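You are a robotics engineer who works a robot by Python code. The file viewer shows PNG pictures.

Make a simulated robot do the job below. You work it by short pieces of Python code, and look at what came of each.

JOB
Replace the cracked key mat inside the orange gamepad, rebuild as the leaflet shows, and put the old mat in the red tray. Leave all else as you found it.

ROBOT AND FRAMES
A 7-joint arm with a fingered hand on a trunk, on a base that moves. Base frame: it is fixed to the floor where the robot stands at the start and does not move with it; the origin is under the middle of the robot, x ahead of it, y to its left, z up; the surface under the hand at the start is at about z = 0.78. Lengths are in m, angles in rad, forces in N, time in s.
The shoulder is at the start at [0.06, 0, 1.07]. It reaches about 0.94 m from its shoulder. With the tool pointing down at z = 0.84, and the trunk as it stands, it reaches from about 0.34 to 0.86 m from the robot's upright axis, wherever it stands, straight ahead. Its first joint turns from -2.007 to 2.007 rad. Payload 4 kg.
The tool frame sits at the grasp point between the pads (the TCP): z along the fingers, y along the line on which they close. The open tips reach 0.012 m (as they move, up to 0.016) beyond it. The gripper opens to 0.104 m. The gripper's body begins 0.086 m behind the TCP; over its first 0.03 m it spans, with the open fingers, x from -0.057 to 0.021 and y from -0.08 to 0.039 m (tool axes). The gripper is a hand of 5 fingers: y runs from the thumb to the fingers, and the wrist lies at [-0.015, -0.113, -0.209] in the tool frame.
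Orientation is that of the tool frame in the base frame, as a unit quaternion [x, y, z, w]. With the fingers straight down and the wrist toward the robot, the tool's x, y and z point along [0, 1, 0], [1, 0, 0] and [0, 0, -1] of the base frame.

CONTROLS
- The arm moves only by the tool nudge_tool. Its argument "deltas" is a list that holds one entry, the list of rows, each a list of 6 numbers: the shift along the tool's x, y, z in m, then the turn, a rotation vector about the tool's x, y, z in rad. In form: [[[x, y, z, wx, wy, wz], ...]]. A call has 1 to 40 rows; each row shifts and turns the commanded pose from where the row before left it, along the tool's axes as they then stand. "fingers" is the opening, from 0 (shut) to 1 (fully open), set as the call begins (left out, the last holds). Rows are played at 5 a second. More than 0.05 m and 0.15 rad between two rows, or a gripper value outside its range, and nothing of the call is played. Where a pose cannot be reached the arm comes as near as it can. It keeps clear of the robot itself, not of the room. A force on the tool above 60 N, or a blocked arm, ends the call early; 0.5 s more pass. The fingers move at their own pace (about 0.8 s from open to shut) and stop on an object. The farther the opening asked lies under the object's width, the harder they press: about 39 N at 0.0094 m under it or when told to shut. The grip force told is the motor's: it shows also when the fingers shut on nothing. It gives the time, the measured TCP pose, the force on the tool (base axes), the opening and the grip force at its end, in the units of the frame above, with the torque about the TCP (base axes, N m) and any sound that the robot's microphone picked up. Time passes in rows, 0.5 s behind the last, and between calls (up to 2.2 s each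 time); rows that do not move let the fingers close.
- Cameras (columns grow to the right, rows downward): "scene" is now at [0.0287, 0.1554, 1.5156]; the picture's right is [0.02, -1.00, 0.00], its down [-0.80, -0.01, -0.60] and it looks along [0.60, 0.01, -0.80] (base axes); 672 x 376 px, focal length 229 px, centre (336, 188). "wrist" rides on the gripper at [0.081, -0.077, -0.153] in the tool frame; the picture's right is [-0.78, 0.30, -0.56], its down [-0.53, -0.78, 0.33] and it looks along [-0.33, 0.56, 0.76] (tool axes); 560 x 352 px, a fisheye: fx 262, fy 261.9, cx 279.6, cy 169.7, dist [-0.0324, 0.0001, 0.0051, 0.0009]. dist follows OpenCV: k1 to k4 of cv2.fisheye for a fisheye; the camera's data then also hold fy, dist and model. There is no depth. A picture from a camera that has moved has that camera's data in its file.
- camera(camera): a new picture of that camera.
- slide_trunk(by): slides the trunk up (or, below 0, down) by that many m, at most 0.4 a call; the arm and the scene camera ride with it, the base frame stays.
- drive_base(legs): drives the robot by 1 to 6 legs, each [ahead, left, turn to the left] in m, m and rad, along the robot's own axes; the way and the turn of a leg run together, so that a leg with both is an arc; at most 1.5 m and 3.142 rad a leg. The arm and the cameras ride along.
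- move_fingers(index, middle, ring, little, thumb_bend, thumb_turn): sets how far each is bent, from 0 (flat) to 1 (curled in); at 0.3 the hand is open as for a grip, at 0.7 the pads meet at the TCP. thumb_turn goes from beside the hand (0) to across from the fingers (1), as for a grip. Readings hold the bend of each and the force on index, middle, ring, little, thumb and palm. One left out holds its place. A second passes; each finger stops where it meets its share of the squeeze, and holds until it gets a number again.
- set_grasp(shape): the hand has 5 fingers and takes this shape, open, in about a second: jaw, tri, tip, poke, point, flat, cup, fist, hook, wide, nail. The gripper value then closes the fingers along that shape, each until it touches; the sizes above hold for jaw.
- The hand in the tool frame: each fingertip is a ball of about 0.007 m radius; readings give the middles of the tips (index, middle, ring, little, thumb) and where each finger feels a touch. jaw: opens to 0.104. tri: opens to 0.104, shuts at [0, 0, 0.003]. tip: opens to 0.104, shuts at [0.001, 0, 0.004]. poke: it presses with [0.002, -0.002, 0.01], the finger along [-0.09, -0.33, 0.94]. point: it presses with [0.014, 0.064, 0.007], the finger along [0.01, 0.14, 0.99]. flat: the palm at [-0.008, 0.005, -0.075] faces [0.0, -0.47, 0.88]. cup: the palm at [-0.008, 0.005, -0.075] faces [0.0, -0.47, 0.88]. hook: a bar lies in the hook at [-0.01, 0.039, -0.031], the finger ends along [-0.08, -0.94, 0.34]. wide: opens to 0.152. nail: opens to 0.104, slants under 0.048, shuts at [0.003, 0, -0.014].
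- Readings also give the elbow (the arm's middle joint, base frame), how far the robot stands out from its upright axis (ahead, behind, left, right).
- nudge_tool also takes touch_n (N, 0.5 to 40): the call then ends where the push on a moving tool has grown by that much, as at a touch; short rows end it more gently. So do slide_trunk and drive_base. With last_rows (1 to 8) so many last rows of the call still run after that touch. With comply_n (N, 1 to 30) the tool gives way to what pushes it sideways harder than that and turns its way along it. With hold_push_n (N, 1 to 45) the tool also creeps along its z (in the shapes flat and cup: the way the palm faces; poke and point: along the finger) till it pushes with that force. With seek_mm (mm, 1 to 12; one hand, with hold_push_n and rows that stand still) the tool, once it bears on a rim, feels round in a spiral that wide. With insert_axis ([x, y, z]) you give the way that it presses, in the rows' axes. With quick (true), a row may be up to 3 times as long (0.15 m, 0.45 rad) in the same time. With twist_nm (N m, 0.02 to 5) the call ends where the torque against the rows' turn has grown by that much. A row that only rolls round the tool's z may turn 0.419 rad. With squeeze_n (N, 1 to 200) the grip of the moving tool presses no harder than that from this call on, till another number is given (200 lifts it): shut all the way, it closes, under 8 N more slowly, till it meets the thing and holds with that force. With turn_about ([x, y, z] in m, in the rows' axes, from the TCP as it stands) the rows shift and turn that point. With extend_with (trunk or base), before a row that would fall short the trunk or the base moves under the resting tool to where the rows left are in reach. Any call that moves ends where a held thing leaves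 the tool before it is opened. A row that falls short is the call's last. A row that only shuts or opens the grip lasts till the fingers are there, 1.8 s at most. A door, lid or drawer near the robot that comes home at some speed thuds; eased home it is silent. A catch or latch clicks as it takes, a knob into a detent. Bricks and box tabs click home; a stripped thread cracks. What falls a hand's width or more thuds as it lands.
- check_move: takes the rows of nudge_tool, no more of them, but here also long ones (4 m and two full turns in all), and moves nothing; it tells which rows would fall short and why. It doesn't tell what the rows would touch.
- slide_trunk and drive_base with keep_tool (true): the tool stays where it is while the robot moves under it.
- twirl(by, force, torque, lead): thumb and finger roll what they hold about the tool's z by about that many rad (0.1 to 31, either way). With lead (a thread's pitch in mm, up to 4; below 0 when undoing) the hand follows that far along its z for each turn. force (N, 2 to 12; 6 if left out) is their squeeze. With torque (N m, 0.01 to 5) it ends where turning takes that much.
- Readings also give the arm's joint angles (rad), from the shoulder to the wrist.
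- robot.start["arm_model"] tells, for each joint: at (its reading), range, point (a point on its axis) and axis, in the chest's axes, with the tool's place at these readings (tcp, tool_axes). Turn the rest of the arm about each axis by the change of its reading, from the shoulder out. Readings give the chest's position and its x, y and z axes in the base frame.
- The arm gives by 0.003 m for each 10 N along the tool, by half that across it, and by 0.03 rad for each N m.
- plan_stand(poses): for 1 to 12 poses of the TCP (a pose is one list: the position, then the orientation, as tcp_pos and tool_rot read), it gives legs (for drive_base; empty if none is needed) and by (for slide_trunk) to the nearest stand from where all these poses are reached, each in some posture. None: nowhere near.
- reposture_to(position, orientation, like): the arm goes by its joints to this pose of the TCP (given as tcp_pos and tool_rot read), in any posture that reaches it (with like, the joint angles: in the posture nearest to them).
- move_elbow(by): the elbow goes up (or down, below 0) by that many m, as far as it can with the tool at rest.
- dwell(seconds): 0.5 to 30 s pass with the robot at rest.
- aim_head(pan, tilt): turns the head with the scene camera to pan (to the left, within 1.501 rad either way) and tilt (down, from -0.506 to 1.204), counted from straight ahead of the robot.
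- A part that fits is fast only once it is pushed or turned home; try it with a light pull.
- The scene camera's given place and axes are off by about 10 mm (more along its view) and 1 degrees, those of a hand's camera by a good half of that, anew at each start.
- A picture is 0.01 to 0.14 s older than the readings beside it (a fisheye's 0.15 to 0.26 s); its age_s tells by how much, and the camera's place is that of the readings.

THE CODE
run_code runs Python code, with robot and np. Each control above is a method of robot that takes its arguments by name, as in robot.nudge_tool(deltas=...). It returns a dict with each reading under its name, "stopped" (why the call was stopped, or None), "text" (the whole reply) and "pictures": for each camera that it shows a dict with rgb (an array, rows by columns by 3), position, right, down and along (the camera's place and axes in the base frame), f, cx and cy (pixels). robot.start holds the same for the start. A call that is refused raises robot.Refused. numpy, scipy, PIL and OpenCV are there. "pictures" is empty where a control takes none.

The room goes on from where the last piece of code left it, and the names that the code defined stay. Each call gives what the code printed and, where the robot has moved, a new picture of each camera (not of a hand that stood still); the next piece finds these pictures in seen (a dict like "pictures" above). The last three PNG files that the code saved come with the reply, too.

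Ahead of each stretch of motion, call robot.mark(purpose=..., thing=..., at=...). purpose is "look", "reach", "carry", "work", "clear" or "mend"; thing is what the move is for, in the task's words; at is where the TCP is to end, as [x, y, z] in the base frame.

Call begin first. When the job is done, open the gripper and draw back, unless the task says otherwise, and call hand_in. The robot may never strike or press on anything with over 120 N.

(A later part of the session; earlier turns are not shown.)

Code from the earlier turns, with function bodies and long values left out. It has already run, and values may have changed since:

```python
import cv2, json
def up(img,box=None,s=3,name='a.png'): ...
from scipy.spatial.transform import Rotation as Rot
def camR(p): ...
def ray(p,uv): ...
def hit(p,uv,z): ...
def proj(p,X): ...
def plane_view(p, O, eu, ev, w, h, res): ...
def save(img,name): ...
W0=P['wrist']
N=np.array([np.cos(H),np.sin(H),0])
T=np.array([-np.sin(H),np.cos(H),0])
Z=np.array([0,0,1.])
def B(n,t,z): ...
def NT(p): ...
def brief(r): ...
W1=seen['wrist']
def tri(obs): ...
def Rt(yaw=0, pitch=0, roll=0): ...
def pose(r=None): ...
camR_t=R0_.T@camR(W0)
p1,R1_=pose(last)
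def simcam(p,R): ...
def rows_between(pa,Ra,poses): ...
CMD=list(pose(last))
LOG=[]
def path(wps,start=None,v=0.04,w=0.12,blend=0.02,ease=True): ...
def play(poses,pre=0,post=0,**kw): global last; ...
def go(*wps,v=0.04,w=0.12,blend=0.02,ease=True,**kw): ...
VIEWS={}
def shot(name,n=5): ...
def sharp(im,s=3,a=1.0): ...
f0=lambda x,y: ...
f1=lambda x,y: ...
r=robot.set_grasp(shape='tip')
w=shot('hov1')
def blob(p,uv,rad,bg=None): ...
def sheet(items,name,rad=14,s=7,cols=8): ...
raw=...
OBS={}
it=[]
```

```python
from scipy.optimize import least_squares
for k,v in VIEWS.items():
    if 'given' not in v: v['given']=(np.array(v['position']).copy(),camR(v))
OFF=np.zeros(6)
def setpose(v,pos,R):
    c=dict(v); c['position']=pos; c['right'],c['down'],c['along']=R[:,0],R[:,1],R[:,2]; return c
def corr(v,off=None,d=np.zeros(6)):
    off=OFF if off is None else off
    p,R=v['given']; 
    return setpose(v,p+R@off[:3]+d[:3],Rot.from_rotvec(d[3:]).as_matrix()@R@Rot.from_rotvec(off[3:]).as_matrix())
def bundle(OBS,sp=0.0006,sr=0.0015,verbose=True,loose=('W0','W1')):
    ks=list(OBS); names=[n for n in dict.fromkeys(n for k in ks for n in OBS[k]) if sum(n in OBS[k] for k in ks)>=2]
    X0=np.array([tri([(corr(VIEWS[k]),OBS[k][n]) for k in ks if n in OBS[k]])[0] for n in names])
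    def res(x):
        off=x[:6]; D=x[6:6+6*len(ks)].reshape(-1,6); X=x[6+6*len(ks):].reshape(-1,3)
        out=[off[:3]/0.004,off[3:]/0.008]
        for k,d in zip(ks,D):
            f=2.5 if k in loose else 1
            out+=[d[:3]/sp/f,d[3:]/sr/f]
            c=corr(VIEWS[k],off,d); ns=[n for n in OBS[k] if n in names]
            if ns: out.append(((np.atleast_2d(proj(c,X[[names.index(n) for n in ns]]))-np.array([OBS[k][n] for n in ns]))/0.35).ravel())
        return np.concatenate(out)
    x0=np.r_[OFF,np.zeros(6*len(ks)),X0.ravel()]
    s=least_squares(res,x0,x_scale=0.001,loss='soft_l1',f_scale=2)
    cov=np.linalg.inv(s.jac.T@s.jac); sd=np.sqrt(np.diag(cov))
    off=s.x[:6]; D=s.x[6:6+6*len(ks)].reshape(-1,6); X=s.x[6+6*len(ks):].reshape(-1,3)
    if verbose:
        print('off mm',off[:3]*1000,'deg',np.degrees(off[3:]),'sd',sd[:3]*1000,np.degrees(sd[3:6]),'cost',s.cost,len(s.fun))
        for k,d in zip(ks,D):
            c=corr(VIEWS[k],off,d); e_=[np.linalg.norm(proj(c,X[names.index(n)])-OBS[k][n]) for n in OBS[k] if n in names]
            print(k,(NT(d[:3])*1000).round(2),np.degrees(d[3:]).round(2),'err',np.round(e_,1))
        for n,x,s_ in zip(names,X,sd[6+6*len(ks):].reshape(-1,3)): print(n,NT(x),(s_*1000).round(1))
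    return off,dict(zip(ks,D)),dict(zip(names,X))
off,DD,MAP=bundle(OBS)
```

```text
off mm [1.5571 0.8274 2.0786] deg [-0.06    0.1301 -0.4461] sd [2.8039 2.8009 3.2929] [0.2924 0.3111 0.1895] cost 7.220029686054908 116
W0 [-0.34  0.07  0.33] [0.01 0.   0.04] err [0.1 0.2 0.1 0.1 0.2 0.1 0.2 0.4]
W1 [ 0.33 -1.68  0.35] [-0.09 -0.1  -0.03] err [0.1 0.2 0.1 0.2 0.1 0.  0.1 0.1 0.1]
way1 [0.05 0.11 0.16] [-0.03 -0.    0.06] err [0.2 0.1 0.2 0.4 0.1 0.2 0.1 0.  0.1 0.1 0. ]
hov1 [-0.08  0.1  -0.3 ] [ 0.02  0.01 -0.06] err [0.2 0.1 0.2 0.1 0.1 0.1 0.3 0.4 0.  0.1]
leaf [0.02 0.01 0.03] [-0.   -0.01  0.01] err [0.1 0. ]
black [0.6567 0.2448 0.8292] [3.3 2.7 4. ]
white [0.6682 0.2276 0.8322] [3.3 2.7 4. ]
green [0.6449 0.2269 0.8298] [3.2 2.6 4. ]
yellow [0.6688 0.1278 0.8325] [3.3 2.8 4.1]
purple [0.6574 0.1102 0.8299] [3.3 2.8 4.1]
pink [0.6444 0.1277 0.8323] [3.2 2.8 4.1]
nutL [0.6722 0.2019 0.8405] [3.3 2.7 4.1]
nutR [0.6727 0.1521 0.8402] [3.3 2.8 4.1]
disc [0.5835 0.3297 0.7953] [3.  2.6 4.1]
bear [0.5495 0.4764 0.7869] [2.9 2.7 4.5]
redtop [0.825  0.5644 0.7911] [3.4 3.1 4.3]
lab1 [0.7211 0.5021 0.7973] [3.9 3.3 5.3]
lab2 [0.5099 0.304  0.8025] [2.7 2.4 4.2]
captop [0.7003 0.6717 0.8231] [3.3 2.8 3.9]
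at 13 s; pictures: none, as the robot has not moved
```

```python
OFF=off.copy()
# nominal mount, averaged over the readings
Rs=[camR_t]+[v['meas'][1].T@v['given'][1] for v in VIEWS.values() if 'meas' in v]+[R1_.T@camR(W1)]
camR_t=Rot.from_matrix(np.array(Rs)).mean().as_matrix(); camp_t=np.array([0.081,-0.077,-0.153]); print(camR_t)
def toolof(v):
    p,R=v['given']; Rt_=R@camR_t.T; return p-Rt_@camp_t,Rt_
def draw(v,box,s,name,pts=(),circles=(),balls=(),lines=(),sh=0.0):
    im=v['rgb'] if not sh else sharp(v['rgb'],1.2,sh)
    M=np.array([[1/s,0,box[0]],[0,1/s,box[1]]],float)
    c=cv2.warpAffine(im,M,(int((box[2]-box[0])*s),int((box[3]-box[1])*s)),flags=cv2.INTER_CUBIC|cv2.WARP_INVERSE_MAP)
    tf=lambda uv:((np.atleast_2d(uv)-box[:2])*s)
    a=np.linspace(0,2*np.pi,48)
    for X in pts: cv2.drawMarker(c,tuple(tf(proj(v,X))[0].round().astype(int).tolist()),(0,255,255),cv2.MARKER_CROSS,12,1)
    for X,r_ in circles:
        q=tf(proj(v,X+r_*(np.outer(np.cos(a),N)+np.outer(np.sin(a),T)))); cv2.polylines(c,[q.round().astype(np.int32)],True,(0,255,255),1)
    for X,r_ in balls:
        d=X-v['position']; d/=np.linalg.norm(d); e1=np.cross(d,Z); e1/=np.linalg.norm(e1); e2=np.cross(d,e1)
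        q=tf(proj(v,X+r_*(np.outer(np.cos(a),e1)+np.outer(np.sin(a),e2)))); cv2.polylines(c,[q.round().astype(np.int32)],True,(255,255,0),1)
    for L in lines:
        L=np.array(L); LL=np.vstack([np.linspace(x,y,10) for x,y in zip(L[:-1],L[1:])]); cv2.polylines(c,[tf(proj(v,LL)).round().astype(np.int32)],False,(0,255,0),1)
    for x in range(int(np.ceil(box[0]/10)*10),int(box[2]),10): cv2.putText(c,str(x),(int((x-box[0])*s)-12,12),0,0.4,(255,255,255),1); cv2.line(c,(int((x-box[0])*s),14),(int((x-box[0])*s),22),(255,255,255))
    for y in range(int(np.ceil(box[1]/10)*10),int(box[3]),10): cv2.putText(c,str(y),(10,int((y-box[1])*s)+4),0,0.4,(255,255,255),1); cv2.line(c,(0,int((y-box[1])*s)),(8,int((y-box[1])*s)),(255,255,255))
    if name: save(c,name)
    return c
def tips(v,idx=(0,4)):
    p,R=toolof(v); return [(p+R@np.array(v['read']['fingertips'][i]),0.007) for i in idx]
v=VIEWS['way1']
a=draw(corr(v),(270,125,350,195),10,None,balls=tips(v,(0,1,2,3)),sh=0.7); b=draw(corr(v),(215,260,295,330),10,None,balls=tips(v),sh=.7)
save(np.hstack([a,b]),'a.png')
v=VIEWS['hov1']
im=plane_view(corr(v,d=DD['hov1']),B(0.64,0.177,0.826),-T,-N,0.22,0.16,0.00014); save(im,'b.png')
v=VIEWS['W0'];draw(corr(v),(30,15,150,95),12,'c.png',sh=0.7);
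```

```text
[[-0.7754 -0.5352 -0.335 ]
 [ 0.2958 -0.7767  0.5561]
 [-0.5579  0.3321  0.7606]]
at 13 s; pictures: a.png, b.png, c.png
```

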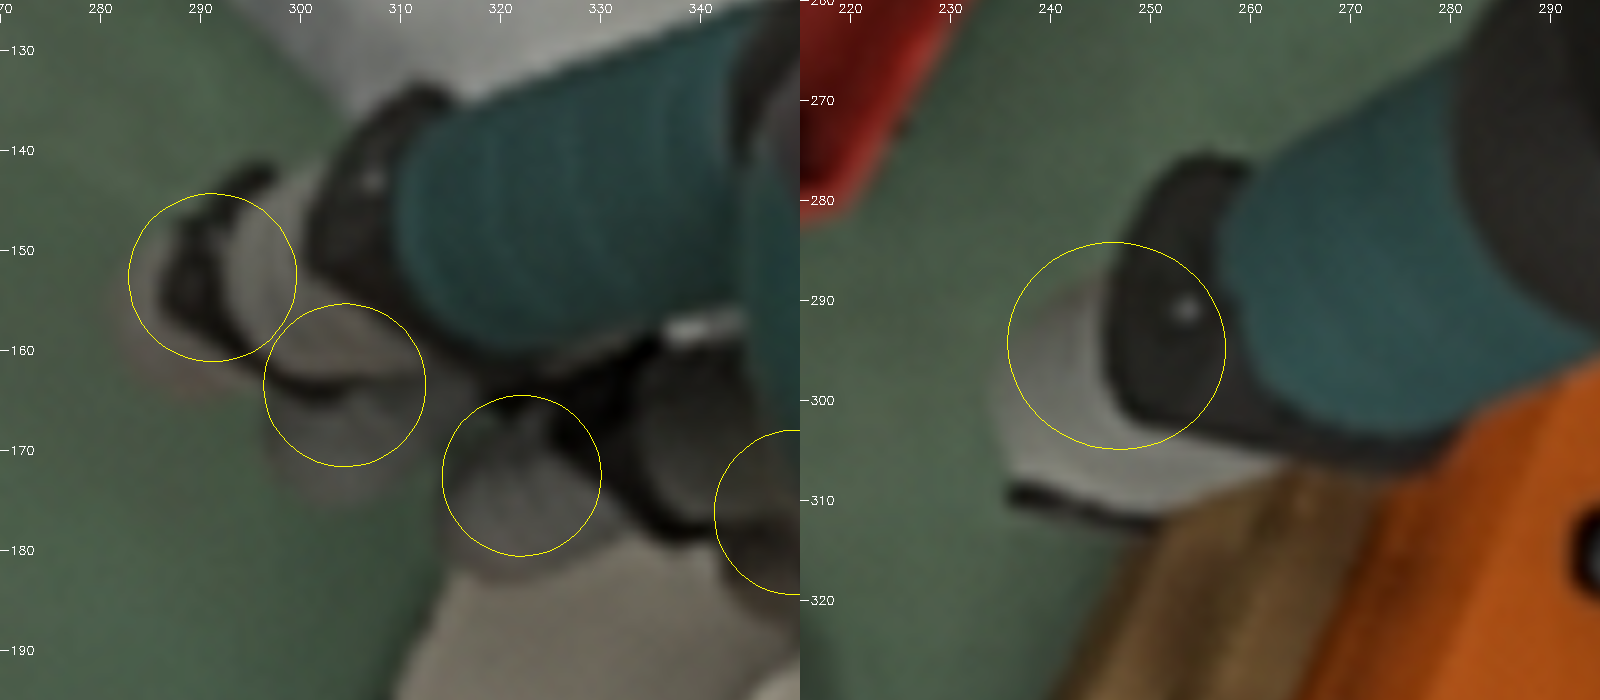

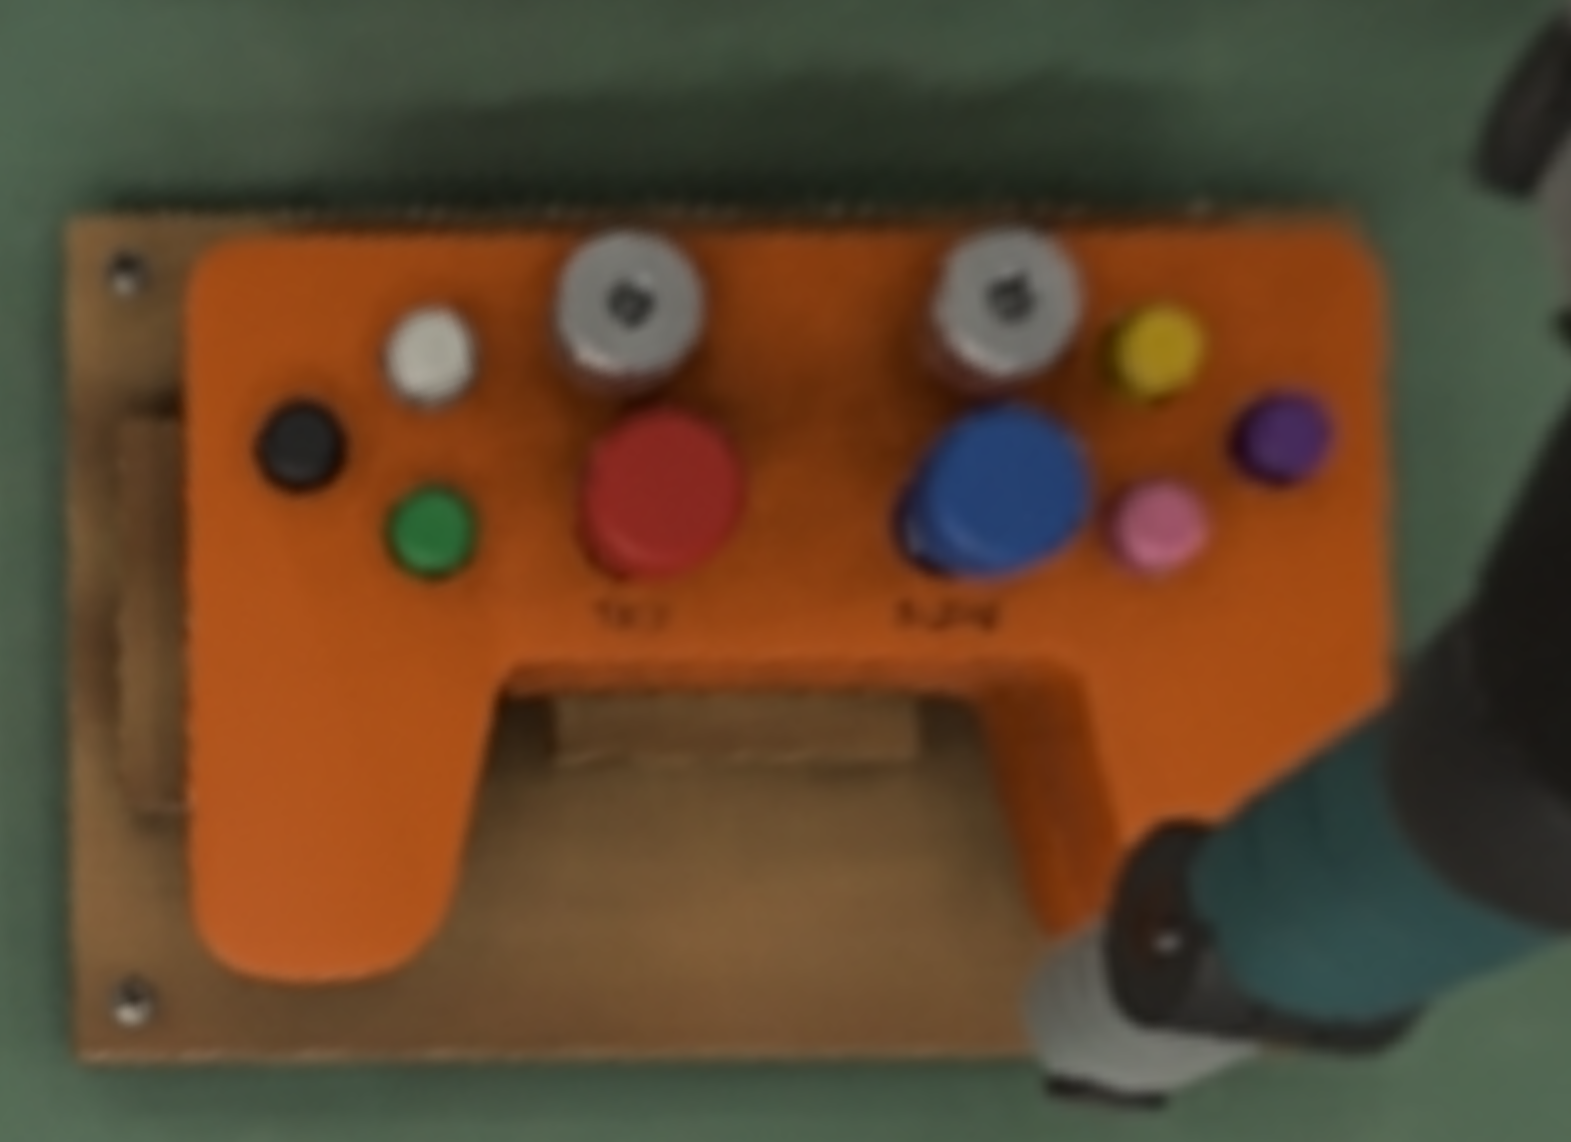

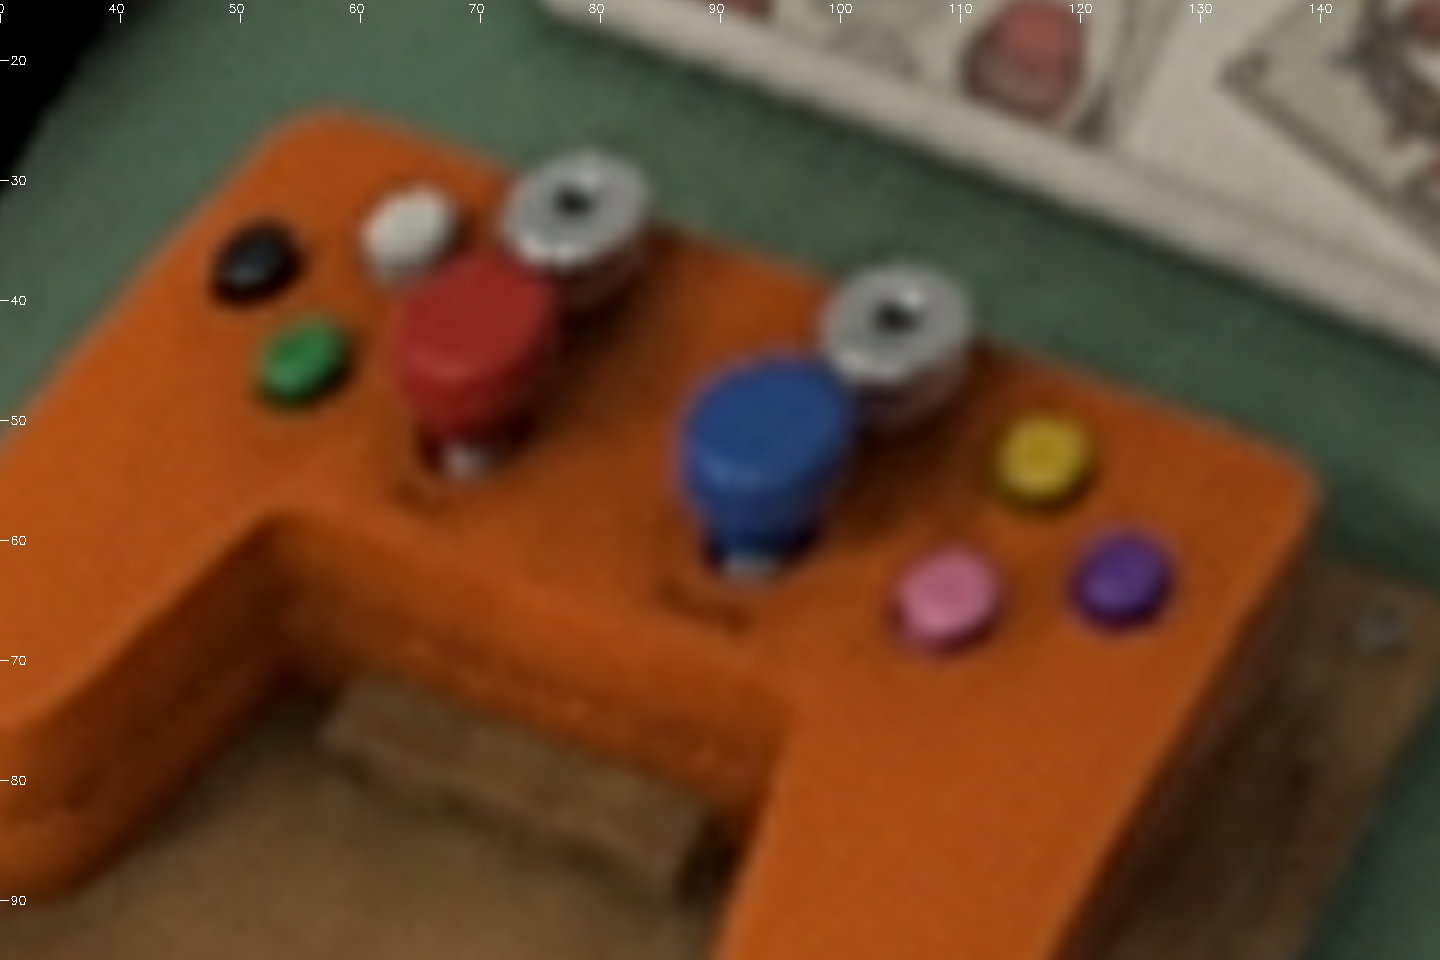

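```python
TIPOBS=[(np.array([0.0055,0.0587,0.0031]),(290,156)),(np.array([-0.0106,0.0593,0.0047]),(304.5,167.7)),(np.array([-0.0275,0.0589,-0.0003]),(321.5,175.3)),(np.array([0.0003,-0.0596,0.0017]),(245,298.5))]
TOOLCAM=dict(W0); TOOLCAM['given']=(camp_t,camR_t)
EXTRA=[]
def bundle(OBS,sp=0.0006,sr=0.0015,verbose=True,loose=('W0','W1'),stip=1.5):
    ks=list(OBS); names=[n for n in dict.fromkeys(n for k in ks for n in OBS[k]) if sum(n in OBS[k] for k in ks)>=2]
    X0=np.array([tri([(corr(VIEWS[k]),OBS[k][n]) for k in ks if n in OBS[k]])[0] for n in names])
    idx={k:[n for n in OBS[k] if n in names] for k in ks}
    def res(x):
        off=x[:6]; D=x[6:6+6*len(ks)].reshape(-1,6); X=x[6+6*len(ks):].reshape(-1,3)
        out=[off[:3]/0.004,off[3:]/0.008]
        c=corr(TOOLCAM,off); out.append((proj(c,[t[0] for t in TIPOBS])-np.array([t[1] for t in TIPOBS])).ravel()/stip)
        for f in EXTRA: out.append(np.atleast_1d(f(off,dict(zip(names,X)))))
        for k,d in zip(ks,D):
            f=2.5 if k in loose else 1
            out+=[d[:3]/sp/f,d[3:]/sr/f]
            c=corr(VIEWS[k],off,d); ns=idx[k]
            if ns: out.append(((np.atleast_2d(proj(c,X[[names.index(n) for n in ns]]))-np.array([OBS[k][n] for n in ns]))/0.35).ravel())
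        return np.concatenate(out)
    x0=np.r_[OFF,np.zeros(6*len(ks)),X0.ravel()]
    s=least_squares(res,x0,x_scale=0.001,loss='soft_l1',f_scale=2)
    cov=np.linalg.inv(s.jac.T@s.jac); sd=np.sqrt(np.diag(cov))
    off=s.x[:6]; D=s.x[6:6+6*len(ks)].reshape(-1,6); X=s.x[6+6*len(ks):].reshape(-1,3)
    if verbose:
        print('off mm',off[:3]*1000,'deg',np.degrees(off[3:]),'sd',sd[:3]*1000,np.degrees(sd[3:6]),'cost',s.cost,len(s.fun),'tips',(s.fun[6:6+2*len(TIPOBS)]*stip).round(1))
        for k,d in zip(ks,D):
            c=corr(VIEWS[k],off,d); e_=[np.linalg.norm(proj(c,X[names.index(n)])-OBS[k][n]) for n in OBS[k] if n in names]
            print(k,(NT(d[:3])*1000).round(2),np.degrees(d[3:]).round(2),'err',np.round(e_,1))
        for n,x,s_ in zip(names,X,sd[6+6*len(ks):].reshape(-1,3)): print(n,NT(x),(s_*1000).round(1))
    return off,dict(zip(ks,D)),dict(zip(names,X))
OFF,DD,MAP=bundle(OBS)
def C(k): return corr(VIEWS[k],d=DD.get(k,np.zeros(6)))
capR,e_=tri([(C('W0'),(69.8,42)),(C('W1'),f1(1134,975)),(C('way1'),f0(986,1012)),(C('hov1'),f0(592,648))]);print(NT(capR),e_)
capB,e_=tri([(C('W0'),(94.2,50.7)),(C('hov1'),f0(725,683))]);print(NT(capB),e_)
ims=[]
for k in ['W0','way1','hov1']:
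    u=proj(C(k),(capR+capB)/2+N*0.01); h=40 if k=='hov1' else 30
    ims.append(cv2.resize(draw(C(k),(u[0]-h,u[1]-h,u[0]+h,u[1]+h),600/2/h,None,circles=[(capR,.0095),(capB,.0095),(MAP['nutL'],.009),(MAP['nutR'],.009)],sh=.7),(600,600)))
save(np.hstack(ims),'a.png')
```

```text
off mm [ 2.3441 -1.7297  2.3846] deg [ 0.0006  0.1064 -0.464 ] sd [1.155  1.0873 1.8242] [0.2551 0.2925 0.1603] cost 8.22551885335232 124 tips [ 0.4  0.1 -0.9 -1.  -0.1  0.5  0.5 -0.2]
W0 [-0.36 -0.15  0.21] [-0.02  0.    0.03] err [0.1 0.2 0.1 0.1 0.2 0.1 0.2 0.5]
W1 [-0.12 -1.79  0.69] [-0.07 -0.1  -0.05] err [0.  0.2 0.1 0.2 0.1 0.  0.1 0.1 0.2]
way1 [ 0.13 -0.01  0.17] [-0.04 -0.01  0.06] err [0.2 0.1 0.2 0.4 0.1 0.2 0.1 0.  0.1 0.  0. ]
hov1 [-0.06  0.26 -0.3 ] [ 0.04  0.02 -0.06] err [0.2 0.1 0.2 0.1 0.1 0.1 0.3 0.4 0.  0.1]
leaf [ 0.    0.02 -0.01] [0. 0. 0.] err [0. 0.]
black [0.6596 0.2451 0.8295] [1.6 1.1 2.3]
white [0.6711 0.228  0.8326] [1.6 1.2 2.2]
green [0.6477 0.2272 0.8302] [1.5 1.1 2.2]
yellow [0.6718 0.1279 0.833 ] [1.6 1.4 2.3]
purple [0.6603 0.1102 0.8304] [1.6 1.4 2.3]
pink [0.6473 0.1278 0.8328] [1.5 1.4 2.3]
nutL [0.6751 0.2022 0.841 ] [1.6 1.2 2.2]
nutR [0.6756 0.1523 0.8407] [1.6 1.3 2.3]
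disc [0.5861 0.3303 0.7955] [1.5 1.  2.5]
bear [0.5518 0.4774 0.7875] [1.6 1.1 3.2]
redtop [0.8269 0.5654 0.7928] [2.3 1.5 2.1]
lab1 [0.7236 0.5033 0.7983] [2.7 1.9 4.1]
lab2 [0.5122 0.3044 0.8026] [1.4 1.  2.8]
captop [0.7023 0.6726 0.8247] [2.  1.2 1.9]
[0.6492 0.1986 0.8465] [array([ 0.1, -0.1]), array([-0.4, -0. ]), array([0.3, 0.1]), array([0.1, 0.1])]
[0.6497 0.1549 0.8464] [array([ 0.1, -0.1]), array([-0.1,  0.1])]
at 13 s; pictures: a.png
```

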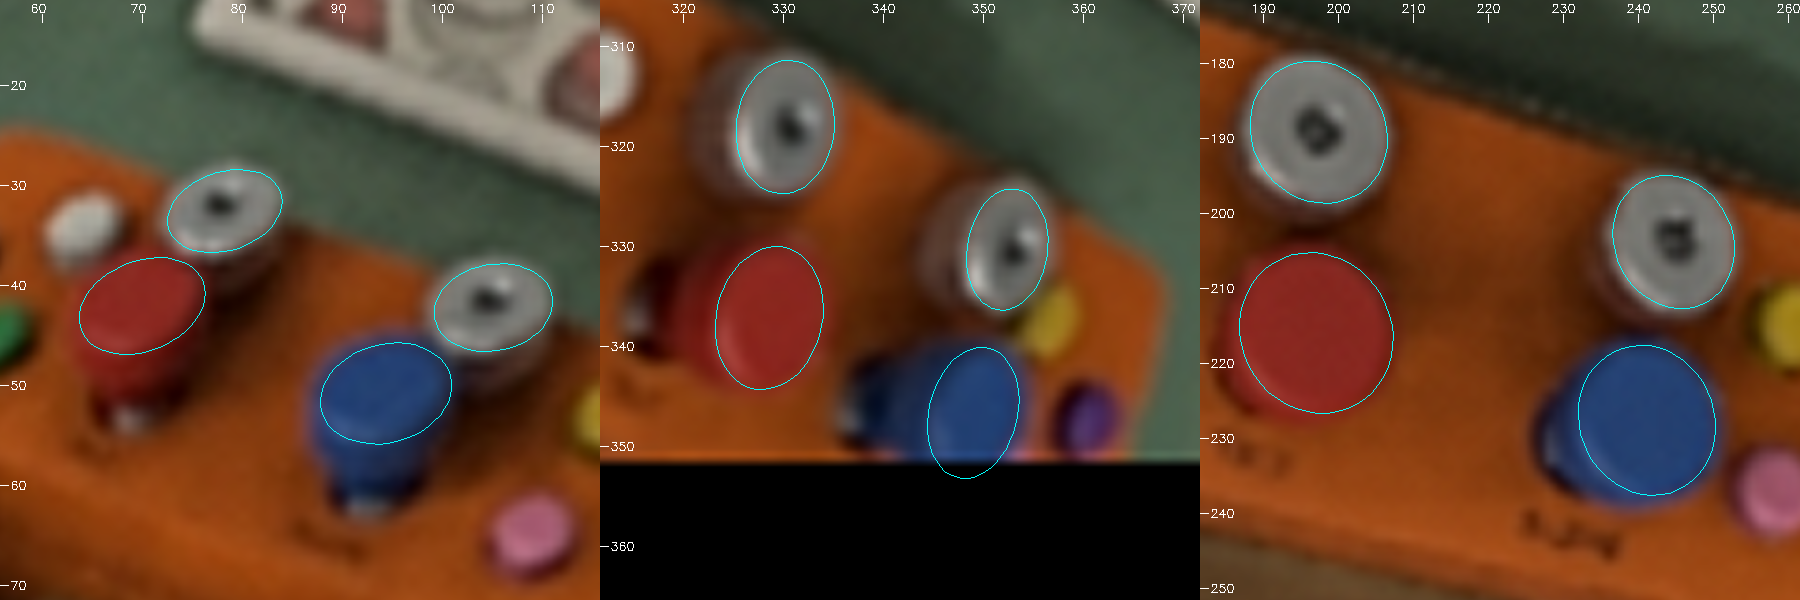

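```python
def sync(name,n=4):
    v=shot(name,n); p,R=toolof(v)
    print(name,'true-cmd mm',(NT(p-CMD[0])*1000).round(2),'deg',np.degrees(Rot.from_matrix(CMD[1].T@R).as_rotvec()).round(2),'tool',NT(p))
    CMD[0],CMD[1]=p,R; return v
v=VIEWS['hov1']; CMD[0],CMD[1]=toolof(v)
capB=B(0.6497,0.1548,0.8472); capR=B(0.6492,0.1987,0.8472)
robot.mark(purpose='reach',thing='blue stick cap',at=list(capB))
r=go((capB+Z*0.022,Rt(-45)),fingers=0.34,v=0.03)
v=sync('preB'); print(r['fingertips'])
draw(corr(v),(150,120,370,300),7,'a.png',circles=[(capR,.0105),(capB,.0105),(MAP['nutL'],.01),(MAP['nutR'],.01)],balls=tips(v),pts=[MAP[n] for n in ['black','white','green','yellow','purple','pink']],sh=.6);
```

```text
t 15.1 stop None tcp(nt) [0.6516 0.1539 0.8691] F [0.2, -0.4, -0.3] Tq [-0.01, -0.01, -0.01] gap 0.0331 grip 0.0 ff [0.0, 0.0, 0.0, 0.1, 0.1, 0.0]
   meas-cmd mm [ 1.9 -0.9 -0.1] rot [-0.16  0.04  0.28] rows 7
preB true-cmd mm [ 3.65 -0.    0.31] deg [-0.21  0.19  0.33] tool [0.6533 0.1548 0.8695]
[[0.0007, 0.0239, 0.0044], [-0.0091, -0.0043, -0.0473], [-0.0246, -0.0069, -0.0551], [-0.036, -0.0084, -0.0614], [0.0002, -0.0261, 0.0036]]
at 15 s; pictures: scene, wrist, a.png
```

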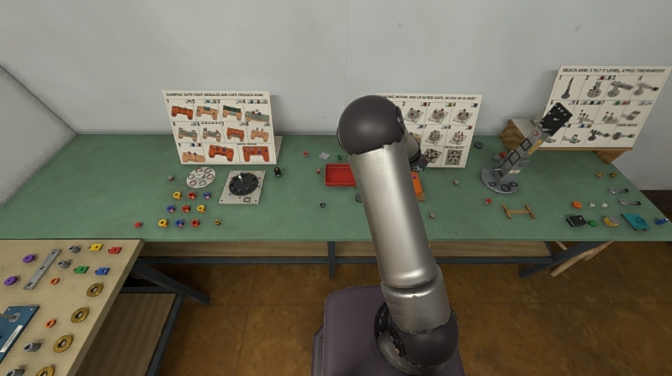

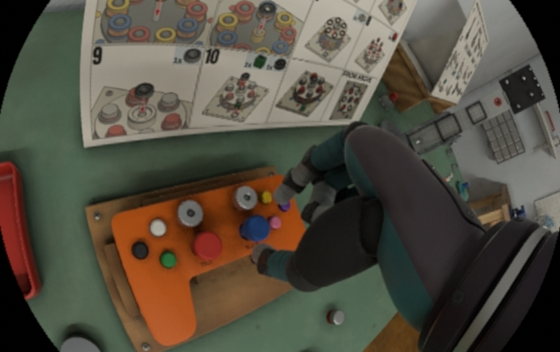

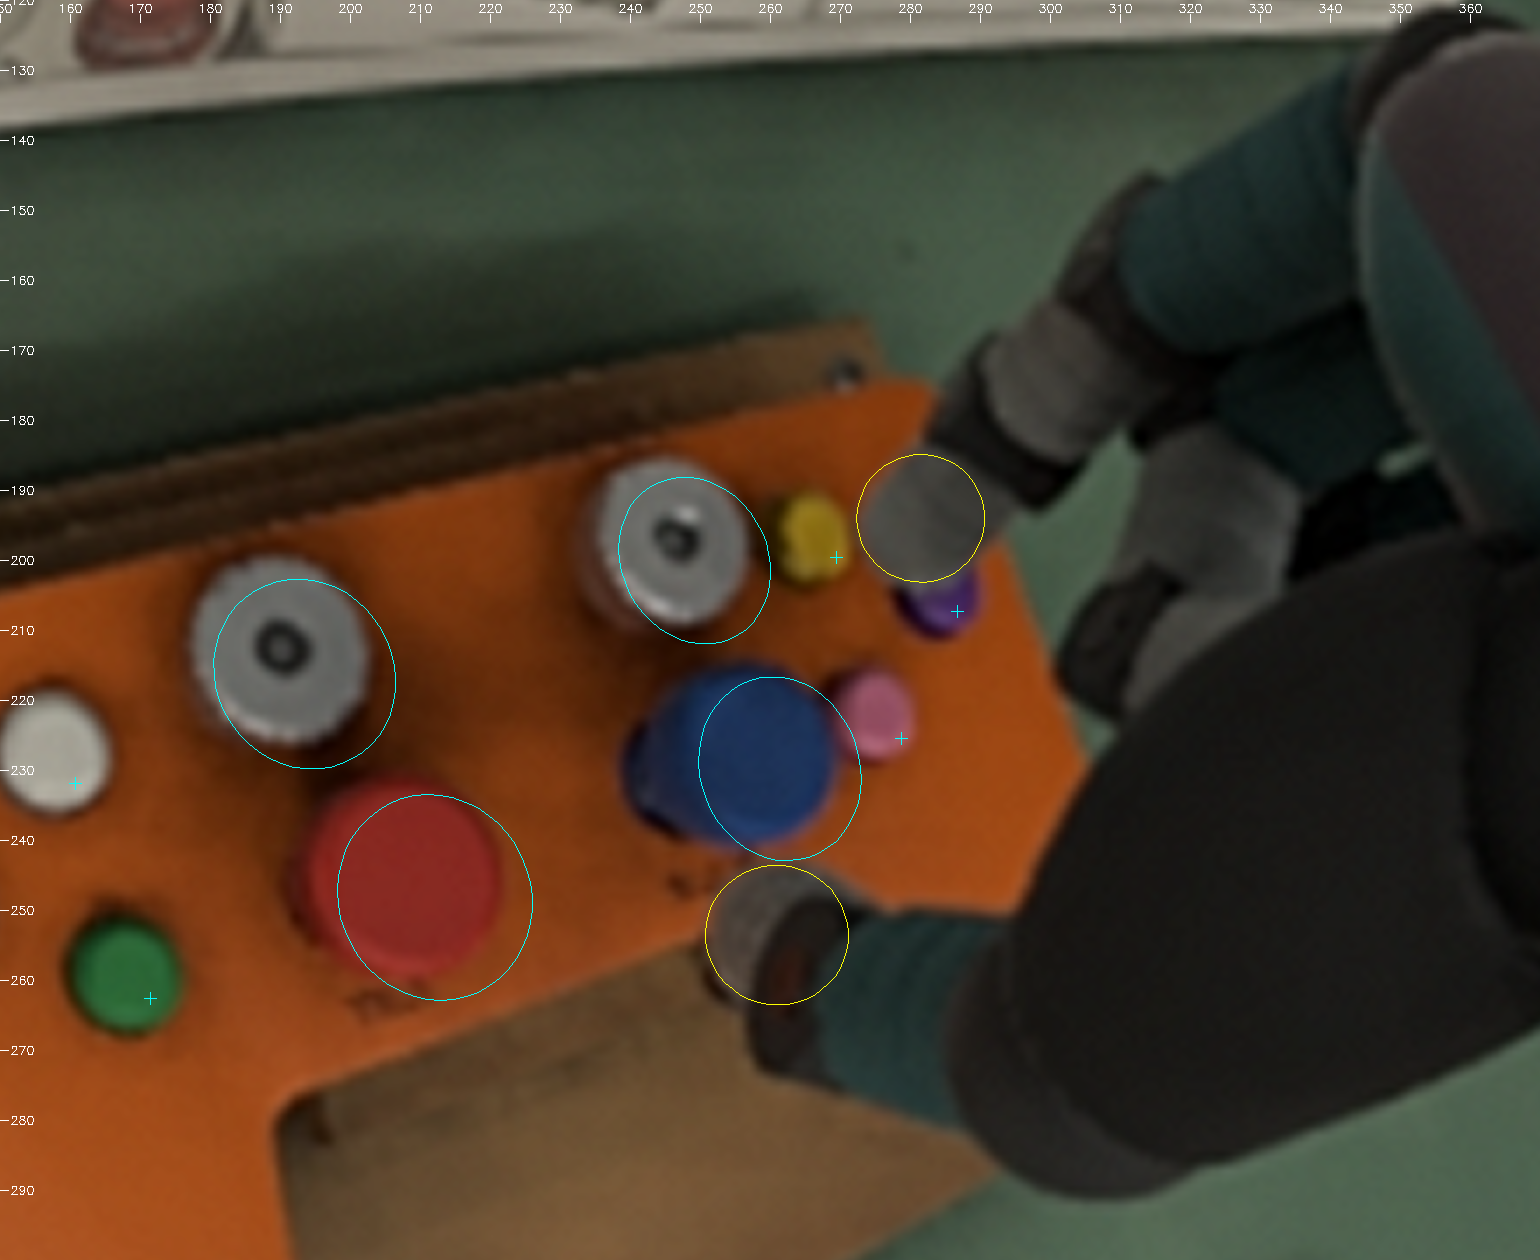

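```python
def T4(p,R): M=np.eye(4);M[:3,:3]=R;M[:3,3]=p;return M
# pure chain of commands
pure=[T4(*LOG[i][:2]) for i in range(3)]
pure.append(pure[2]@np.linalg.inv(T4(*toolof(VIEWS['hov1'])))@T4(*LOG[3][:2]))
for k,M in zip(['leaf','way1','hov1','preB'],pure):
    v=VIEWS[k]; 
    for lab,(p,R) in [('cam',toolof(v)),('tcp',v['meas'])]:
        print(k,lab,(NT(p-M[:3,3])*1000).round(1),np.degrees(NT(Rot.from_matrix(R@M[:3,:3].T).as_rotvec())).round(2))
    v['cmd']=(M[:3,3].copy(),M[:3,:3].copy())
def fuse(v,wc=1.0):
    v.setdefault('raw',v['given'])
    p,R=v['raw']; Rt_=R@camR_t.T; cand=[(p-Rt_@camp_t,Rt_),v['meas'],v['cmd']]; w_=np.array([1,1,wc])
    pm=np.average([c[0] for c in cand],0,w_); Rm=Rot.from_matrix(np.array([c[1] for c in cand])).mean(w_).as_matrix()
    v['given']=(pm+Rm@camp_t,Rm@camR_t)
for k in ['leaf','way1','hov1','preB']: fuse(VIEWS[k])
v=VIEWS['preB']
OBS['preB']={n:blob(v,proj(corr(v),MAP[n])+[-2,-1],12) for n in ['black','white','green']}
OBS['preB'].update({'yellow':blob(v,(266,197),9),'pink':blob(v,(275,222),9),'nutL':np.array([190.3,212.8]),'nutR':np.array([246.4,197.4]),'capR':np.array([208.3,244.8]),'capB':np.array([258.3,227.4])})
OBS['W0'].update({'capR':np.array((69.8,42)),'capB':np.array((94.2,50.7))});OBS['W1']['capR']=np.array(f1(1134,975));OBS['way1']['capR']=np.array(f0(986,1012));OBS['hov1'].update({'capR':np.array(f0(592,648)),'capB':np.array(f0(725,683))})
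TIPOBS+=[(np.array([0.0007,0.0239,0.0044]),(282,195)),(np.array([0.0002,-0.0261,0.0036]),(261,252.5))]
OFF,DD,MAP=bundle(OBS,sp=0.0008,sr=0.0018)
def tool_est(k):
    p,R=VIEWS[k]['given']; d=DD[k]; p=p+d[:3]; R=Rot.from_rotvec(d[3:]).as_matrix()@R; Rt_=R@camR_t.T; return p-Rt_@camp_t,Rt_
for k in ['leaf','way1','hov1','preB']:
    p,R=tool_est(k); print(k,NT(p),(NT(p-VIEWS[k]['cmd'][0])*1000).round(1),np.degrees(NT(Rot.from_matrix(R@VIEWS[k]['cmd'][1].T).as_rotvec())).round(2))
```

```text
leaf cam [-1.7 -0.9  0.7] [-0.21  0.11 -0.  ]
leaf tcp [-1.5 -2.1  0.7] [-0.32  0.09  0.04]
way1 cam [-2.7  0.3  1.5] [ 0.15 -0.23  0.21]
way1 tcp [-3.5 -1.   1.2] [ 0.21 -0.31  0.24]
hov1 cam [-3.4  0.1  1.4] [0.05 0.08 0.15]
hov1 tcp [-1.6  1.5  1.4] [0.2  0.12 0.07]
preB cam [0.3 0.1 1.7] [ 0.04 -0.21 -0.17]
preB tcp [-1.5 -0.8  1.3] [-0.03 -0.06 -0.13]
off mm [ 2.4375 -1.0308  3.3637] deg [ 0.1883  0.0886 -0.4118] sd [1.0376 0.9978 1.5452] [0.2577 0.2792 0.167 ] cost 12.200256709759039 164 tips [ 0.4 -0.  -0.8 -1.   0.   0.5  0.3  0.5 -0.5 -1.  -0.2  1.4]
W0 [ 0.08 -0.19 -0.09] [-0.04 -0.   -0.05] err [0.1 0.3 0.1 0.1 0.2 0.1 0.3 0.3 0.1 0.1]
W1 [ 1.09 -2.02 -0.36] [-0.01 -0.1  -0.05] err [0.1 0.2 0.1 0.2 0.2 0.  0.1 0.1 0.1 0.4]
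way1 [0.54 0.47 0.36] [ 0.   -0.04  0.08] err [0.2 0.1 0.2 0.3 0.  0.2 0.1 0.  0.1 0.1 0.  0.2]
hov1 [-0.35  0.34 -0.38] [ 0.03  0.02 -0.06] err [0.3 0.1 0.2 0.1 0.1 0.2 0.3 0.5 0.1 0.1 0.  0.3]
leaf [-0.09  0.03 -0.07] [ 0.    0.01 -0.  ] err [0. 0.]
preB [-0.27 -0.5   0.16] [-0.03  0.02  0.02] err [0.2 0.2 0.  0.2 0.1 0.1 0.3 0.1 0.2]
black [0.6618 0.2453 0.828 ] [1.1 1.  1.9]
white [0.6733 0.2279 0.8311] [1.1 1.  1.9]
green [0.6498 0.2273 0.8287] [1.  1.  1.9]
yellow [0.674  0.1277 0.8314] [1.1 1.2 1.9]
purple [0.6625 0.1101 0.8285] [1.1 1.3 2. ]
pink [0.6497 0.1276 0.8308] [1.  1.2 1.9]
nutL [0.6771 0.2023 0.8396] [1.1 1.1 1.9]
nutR [0.6776 0.1524 0.8392] [1.1 1.2 1.9]
capR [0.6513 0.1987 0.8448] [1.  1.  1.8]
capB [0.6516 0.1549 0.8451] [1.  1.1 1.8]
disc [0.5882 0.3304 0.7943] [1.2 0.9 2.2]
bear [0.5538 0.4773 0.7864] [1.4 1.2 3. ]
redtop [0.8292 0.5657 0.7922] [2.2 1.6 2.2]
lab1 [0.7255 0.5034 0.7978] [2.5 2.  4. ]
lab2 [0.5145 0.3045 0.8012] [1.1 0.9 2.5]
captop [0.7042 0.6727 0.8241] [1.8 1.3 2. ]
leaf [0.7188 0.749  0.9903] [-1.2 -1.   0.3] [-0.17  0.08  0.01]
way1 [0.6787 0.3704 0.9314] [-1.3  0.4  1.4] [ 0.11 -0.22  0.23]
hov1 [0.6459 0.1589 0.9105] [-2.1  0.9  0.5] [0.12 0.08 0.01]
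preB [0.6524 0.1539 0.869 ] [-0.7 -0.8  1.2] [-0.02 -0.07 -0.08]
at 15 s; pictures: none, as the robot has not moved
```

```python
CMD[0],CMD[1]=tool_est('preB')
def pinch_at(X,R,mid=(0.0005,-0.0008,0.004)):
    # TCP pose that puts the middle between the two fingertip balls at X
    return (np.array(X)-R@np.array(mid),R)
def locate(name,feats=None,n=4,sp=0.001,sr=0.0015,setcmd=True,v=None,rad=None,show=True):
    """fit the tool pose from mapped features, with the commanded pose as prior"""
    if v is None:
        v=shot(name,n); fuse(v,2.0)
    ob={}
    for nm in feats:
        if isinstance(feats,dict) and feats[nm] is not None: ob[nm]=np.array(feats[nm],float); continue
        c=corr(v); u=proj(c,MAP[nm]); rr=int(RAD.get(nm,0.0062)*1.65*262/np.linalg.norm(MAP[nm]-c['position']))+1
        for _ in range(2): u=blob(v,u,rr)
        ob[nm]=u
    def res(d): return np.r_[d[:3]/sp,d[3:]/sr,((np.atleast_2d(proj(corr(v,d=d),[MAP[k] for k in ob]))-np.array(list(ob.values())))/0.35).ravel()]
    s=least_squares(res,np.zeros(6),x_scale=0.001,loss='soft_l1',f_scale=2)
    DD[name]=s.x; OBS[name]=ob; p,R=tool_est(name)
    print(name,'tool',NT(p),'est-cmd mm',(NT(p-v['cmd'][0])*1000).round(2),'deg',np.degrees(NT(Rot.from_matrix(R@v['cmd'][1].T).as_rotvec())).round(2),'err',dict(zip(ob,(np.linalg.norm(s.fun[6:].reshape(-1,2),axis=1)*.35).round(1).tolist())))
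    if setcmd: CMD[0],CMD[1]=p,R
    return C(name)
RAD={'disc':0.004,'lab2':0.004}
def tips(v,idx=(0,4),k=None):
    p,R=tool_est(k) if k else toolof(v); return [(p+R@np.array(v['read']['fingertips'][i]),0.007) for i in idx]
capB=MAP['capB'].copy();capR=MAP['capR'].copy();capB[2]=capR[2]=0.8453
Rc=Rt(-58)
gB=pinch_at(capB-Z*0.003,Rc)
r=go((gB[0]+Z*0.012,Rc),gB,v=0.008,w=0.1,blend=0.003,fingers=0.31,touch_n=3)
c=locate('atB',['black','white','green'])
draw(c,(170,140,350,290),8,'a.png',circles=[(capR,.0105),(capB,.0105),(MAP['nutL'],.01),(MAP['nutR'],.01)],balls=tips(c,k='atB'),sh=.6);
```

```text
t 16.9 stop None tcp(nt) [0.6519 0.1531 0.8467] F [0.1, -0.5, 0.4] Tq [-0.04, -0.02, -0.01] gap 0.0321 grip 0.1 ff [0.1, 0.0, 0.0, 0.0, 0.2, 0.0]
   meas-cmd mm [ 0.3 -0.8  0.4] rot [-0.11 -0.05 -0.16] rows 6
atB tool [0.6509 0.1544 0.8462] est-cmd mm [-0.71  0.4  -0.12] deg [-0.04  0.04  0.06] err {'black': 0.2, 'white': 0.3, 'green': 0.1}
at 17 s; pictures: scene, wrist, a.png
```

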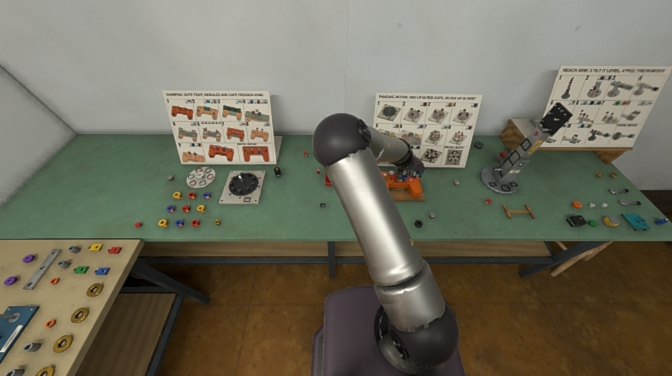

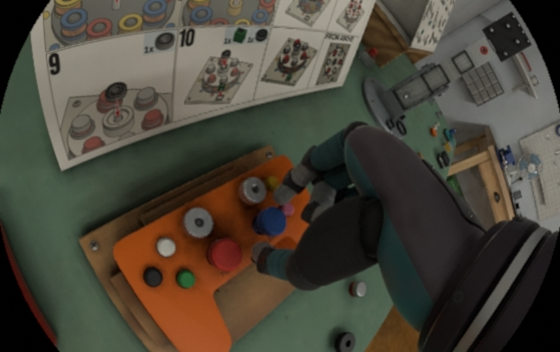

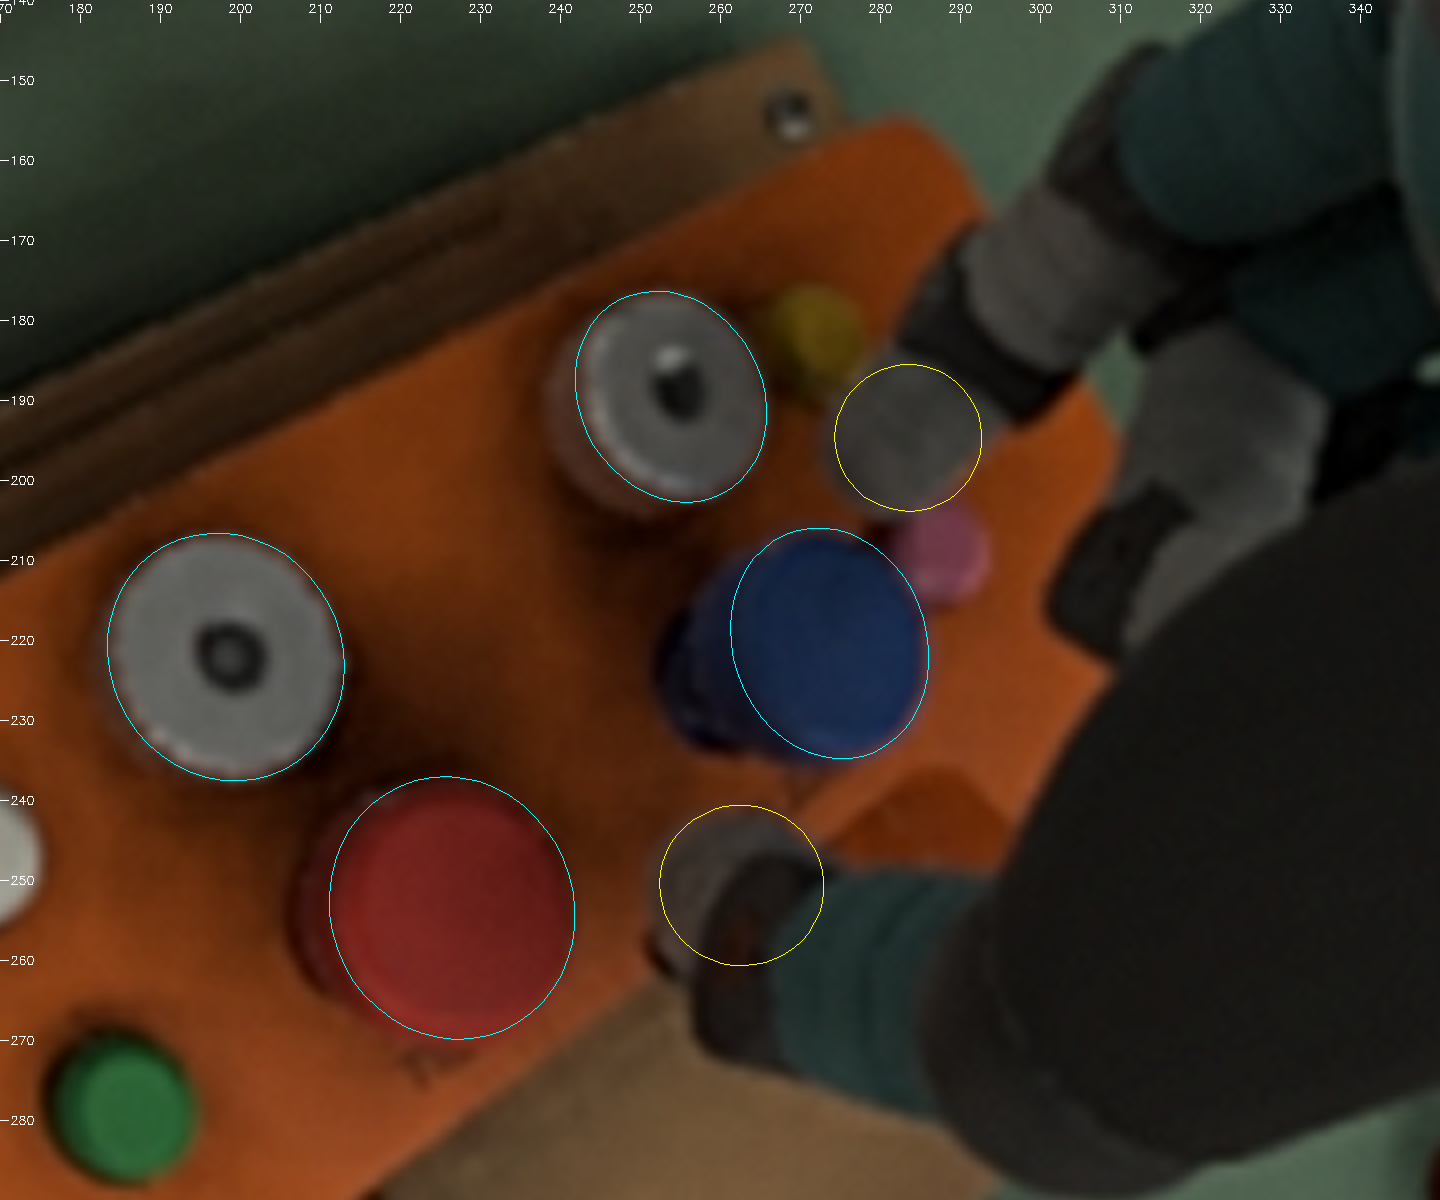

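```python
def show_touch(r):
    for l in r['text'].split('\n'):
        if 'touch' in l or 'fingertips' in l: print('  ',l)
gB=pinch_at(capB-Z*0.004,Rc)
r=play([gB],post=3,fingers=0.0,squeeze_n=18); show_touch(r)
c=locate('gripB',['black','white','green'])
draw(c,(220,160,320,270),10,'a.png',circles=[(capR,.0105),(capB,.0105)],balls=tips(c,k='gripB'),sh=.6);
```

```text
t 18.2 stop None tcp(nt) [0.6465 0.1485 0.846 ] F [-4.6, -9.5, 0.2] Tq [-0.06, 0.05, -0.44] gap 0.0222 grip 18.5 ff [30.3, 0.0, 0.1, 0.0, 16.2, 0.1]
   meas-cmd mm [-5.1 -5.4  0.7] rot [ 0.12 -0.57  0.82] rows 4
   > mean force: [-0.98, -1.85, 0.07]
   > touch: [[0.0171, 0.0117, 0.0041], -, -, -, [0.0028, -0.0113, 0.003]]
   > heard: pop
   fingertips: [[0.0151, 0.011, 0.0033], [-0.0092, -0.0047, -0.0513], [-0.0248, -0.0067, -0.059], [-0.036, -0.0069, -0.0648], [0.0012, -0.0144, 0.0029]]
   touch: [[0.0171, 0.0117, 0.0041], -, -, -, [0.0028, -0.0113, 0.003]]
gripB tool [0.6471 0.1488 0.8458] est-cmd mm [-4.44 -5.13  0.5 ] deg [-0.09  0.21 -0.26] err {'black': 0.4, 'white': 0.9, 'green': 0.7}
at 18 s; pictures: scene, wrist, a.png
```

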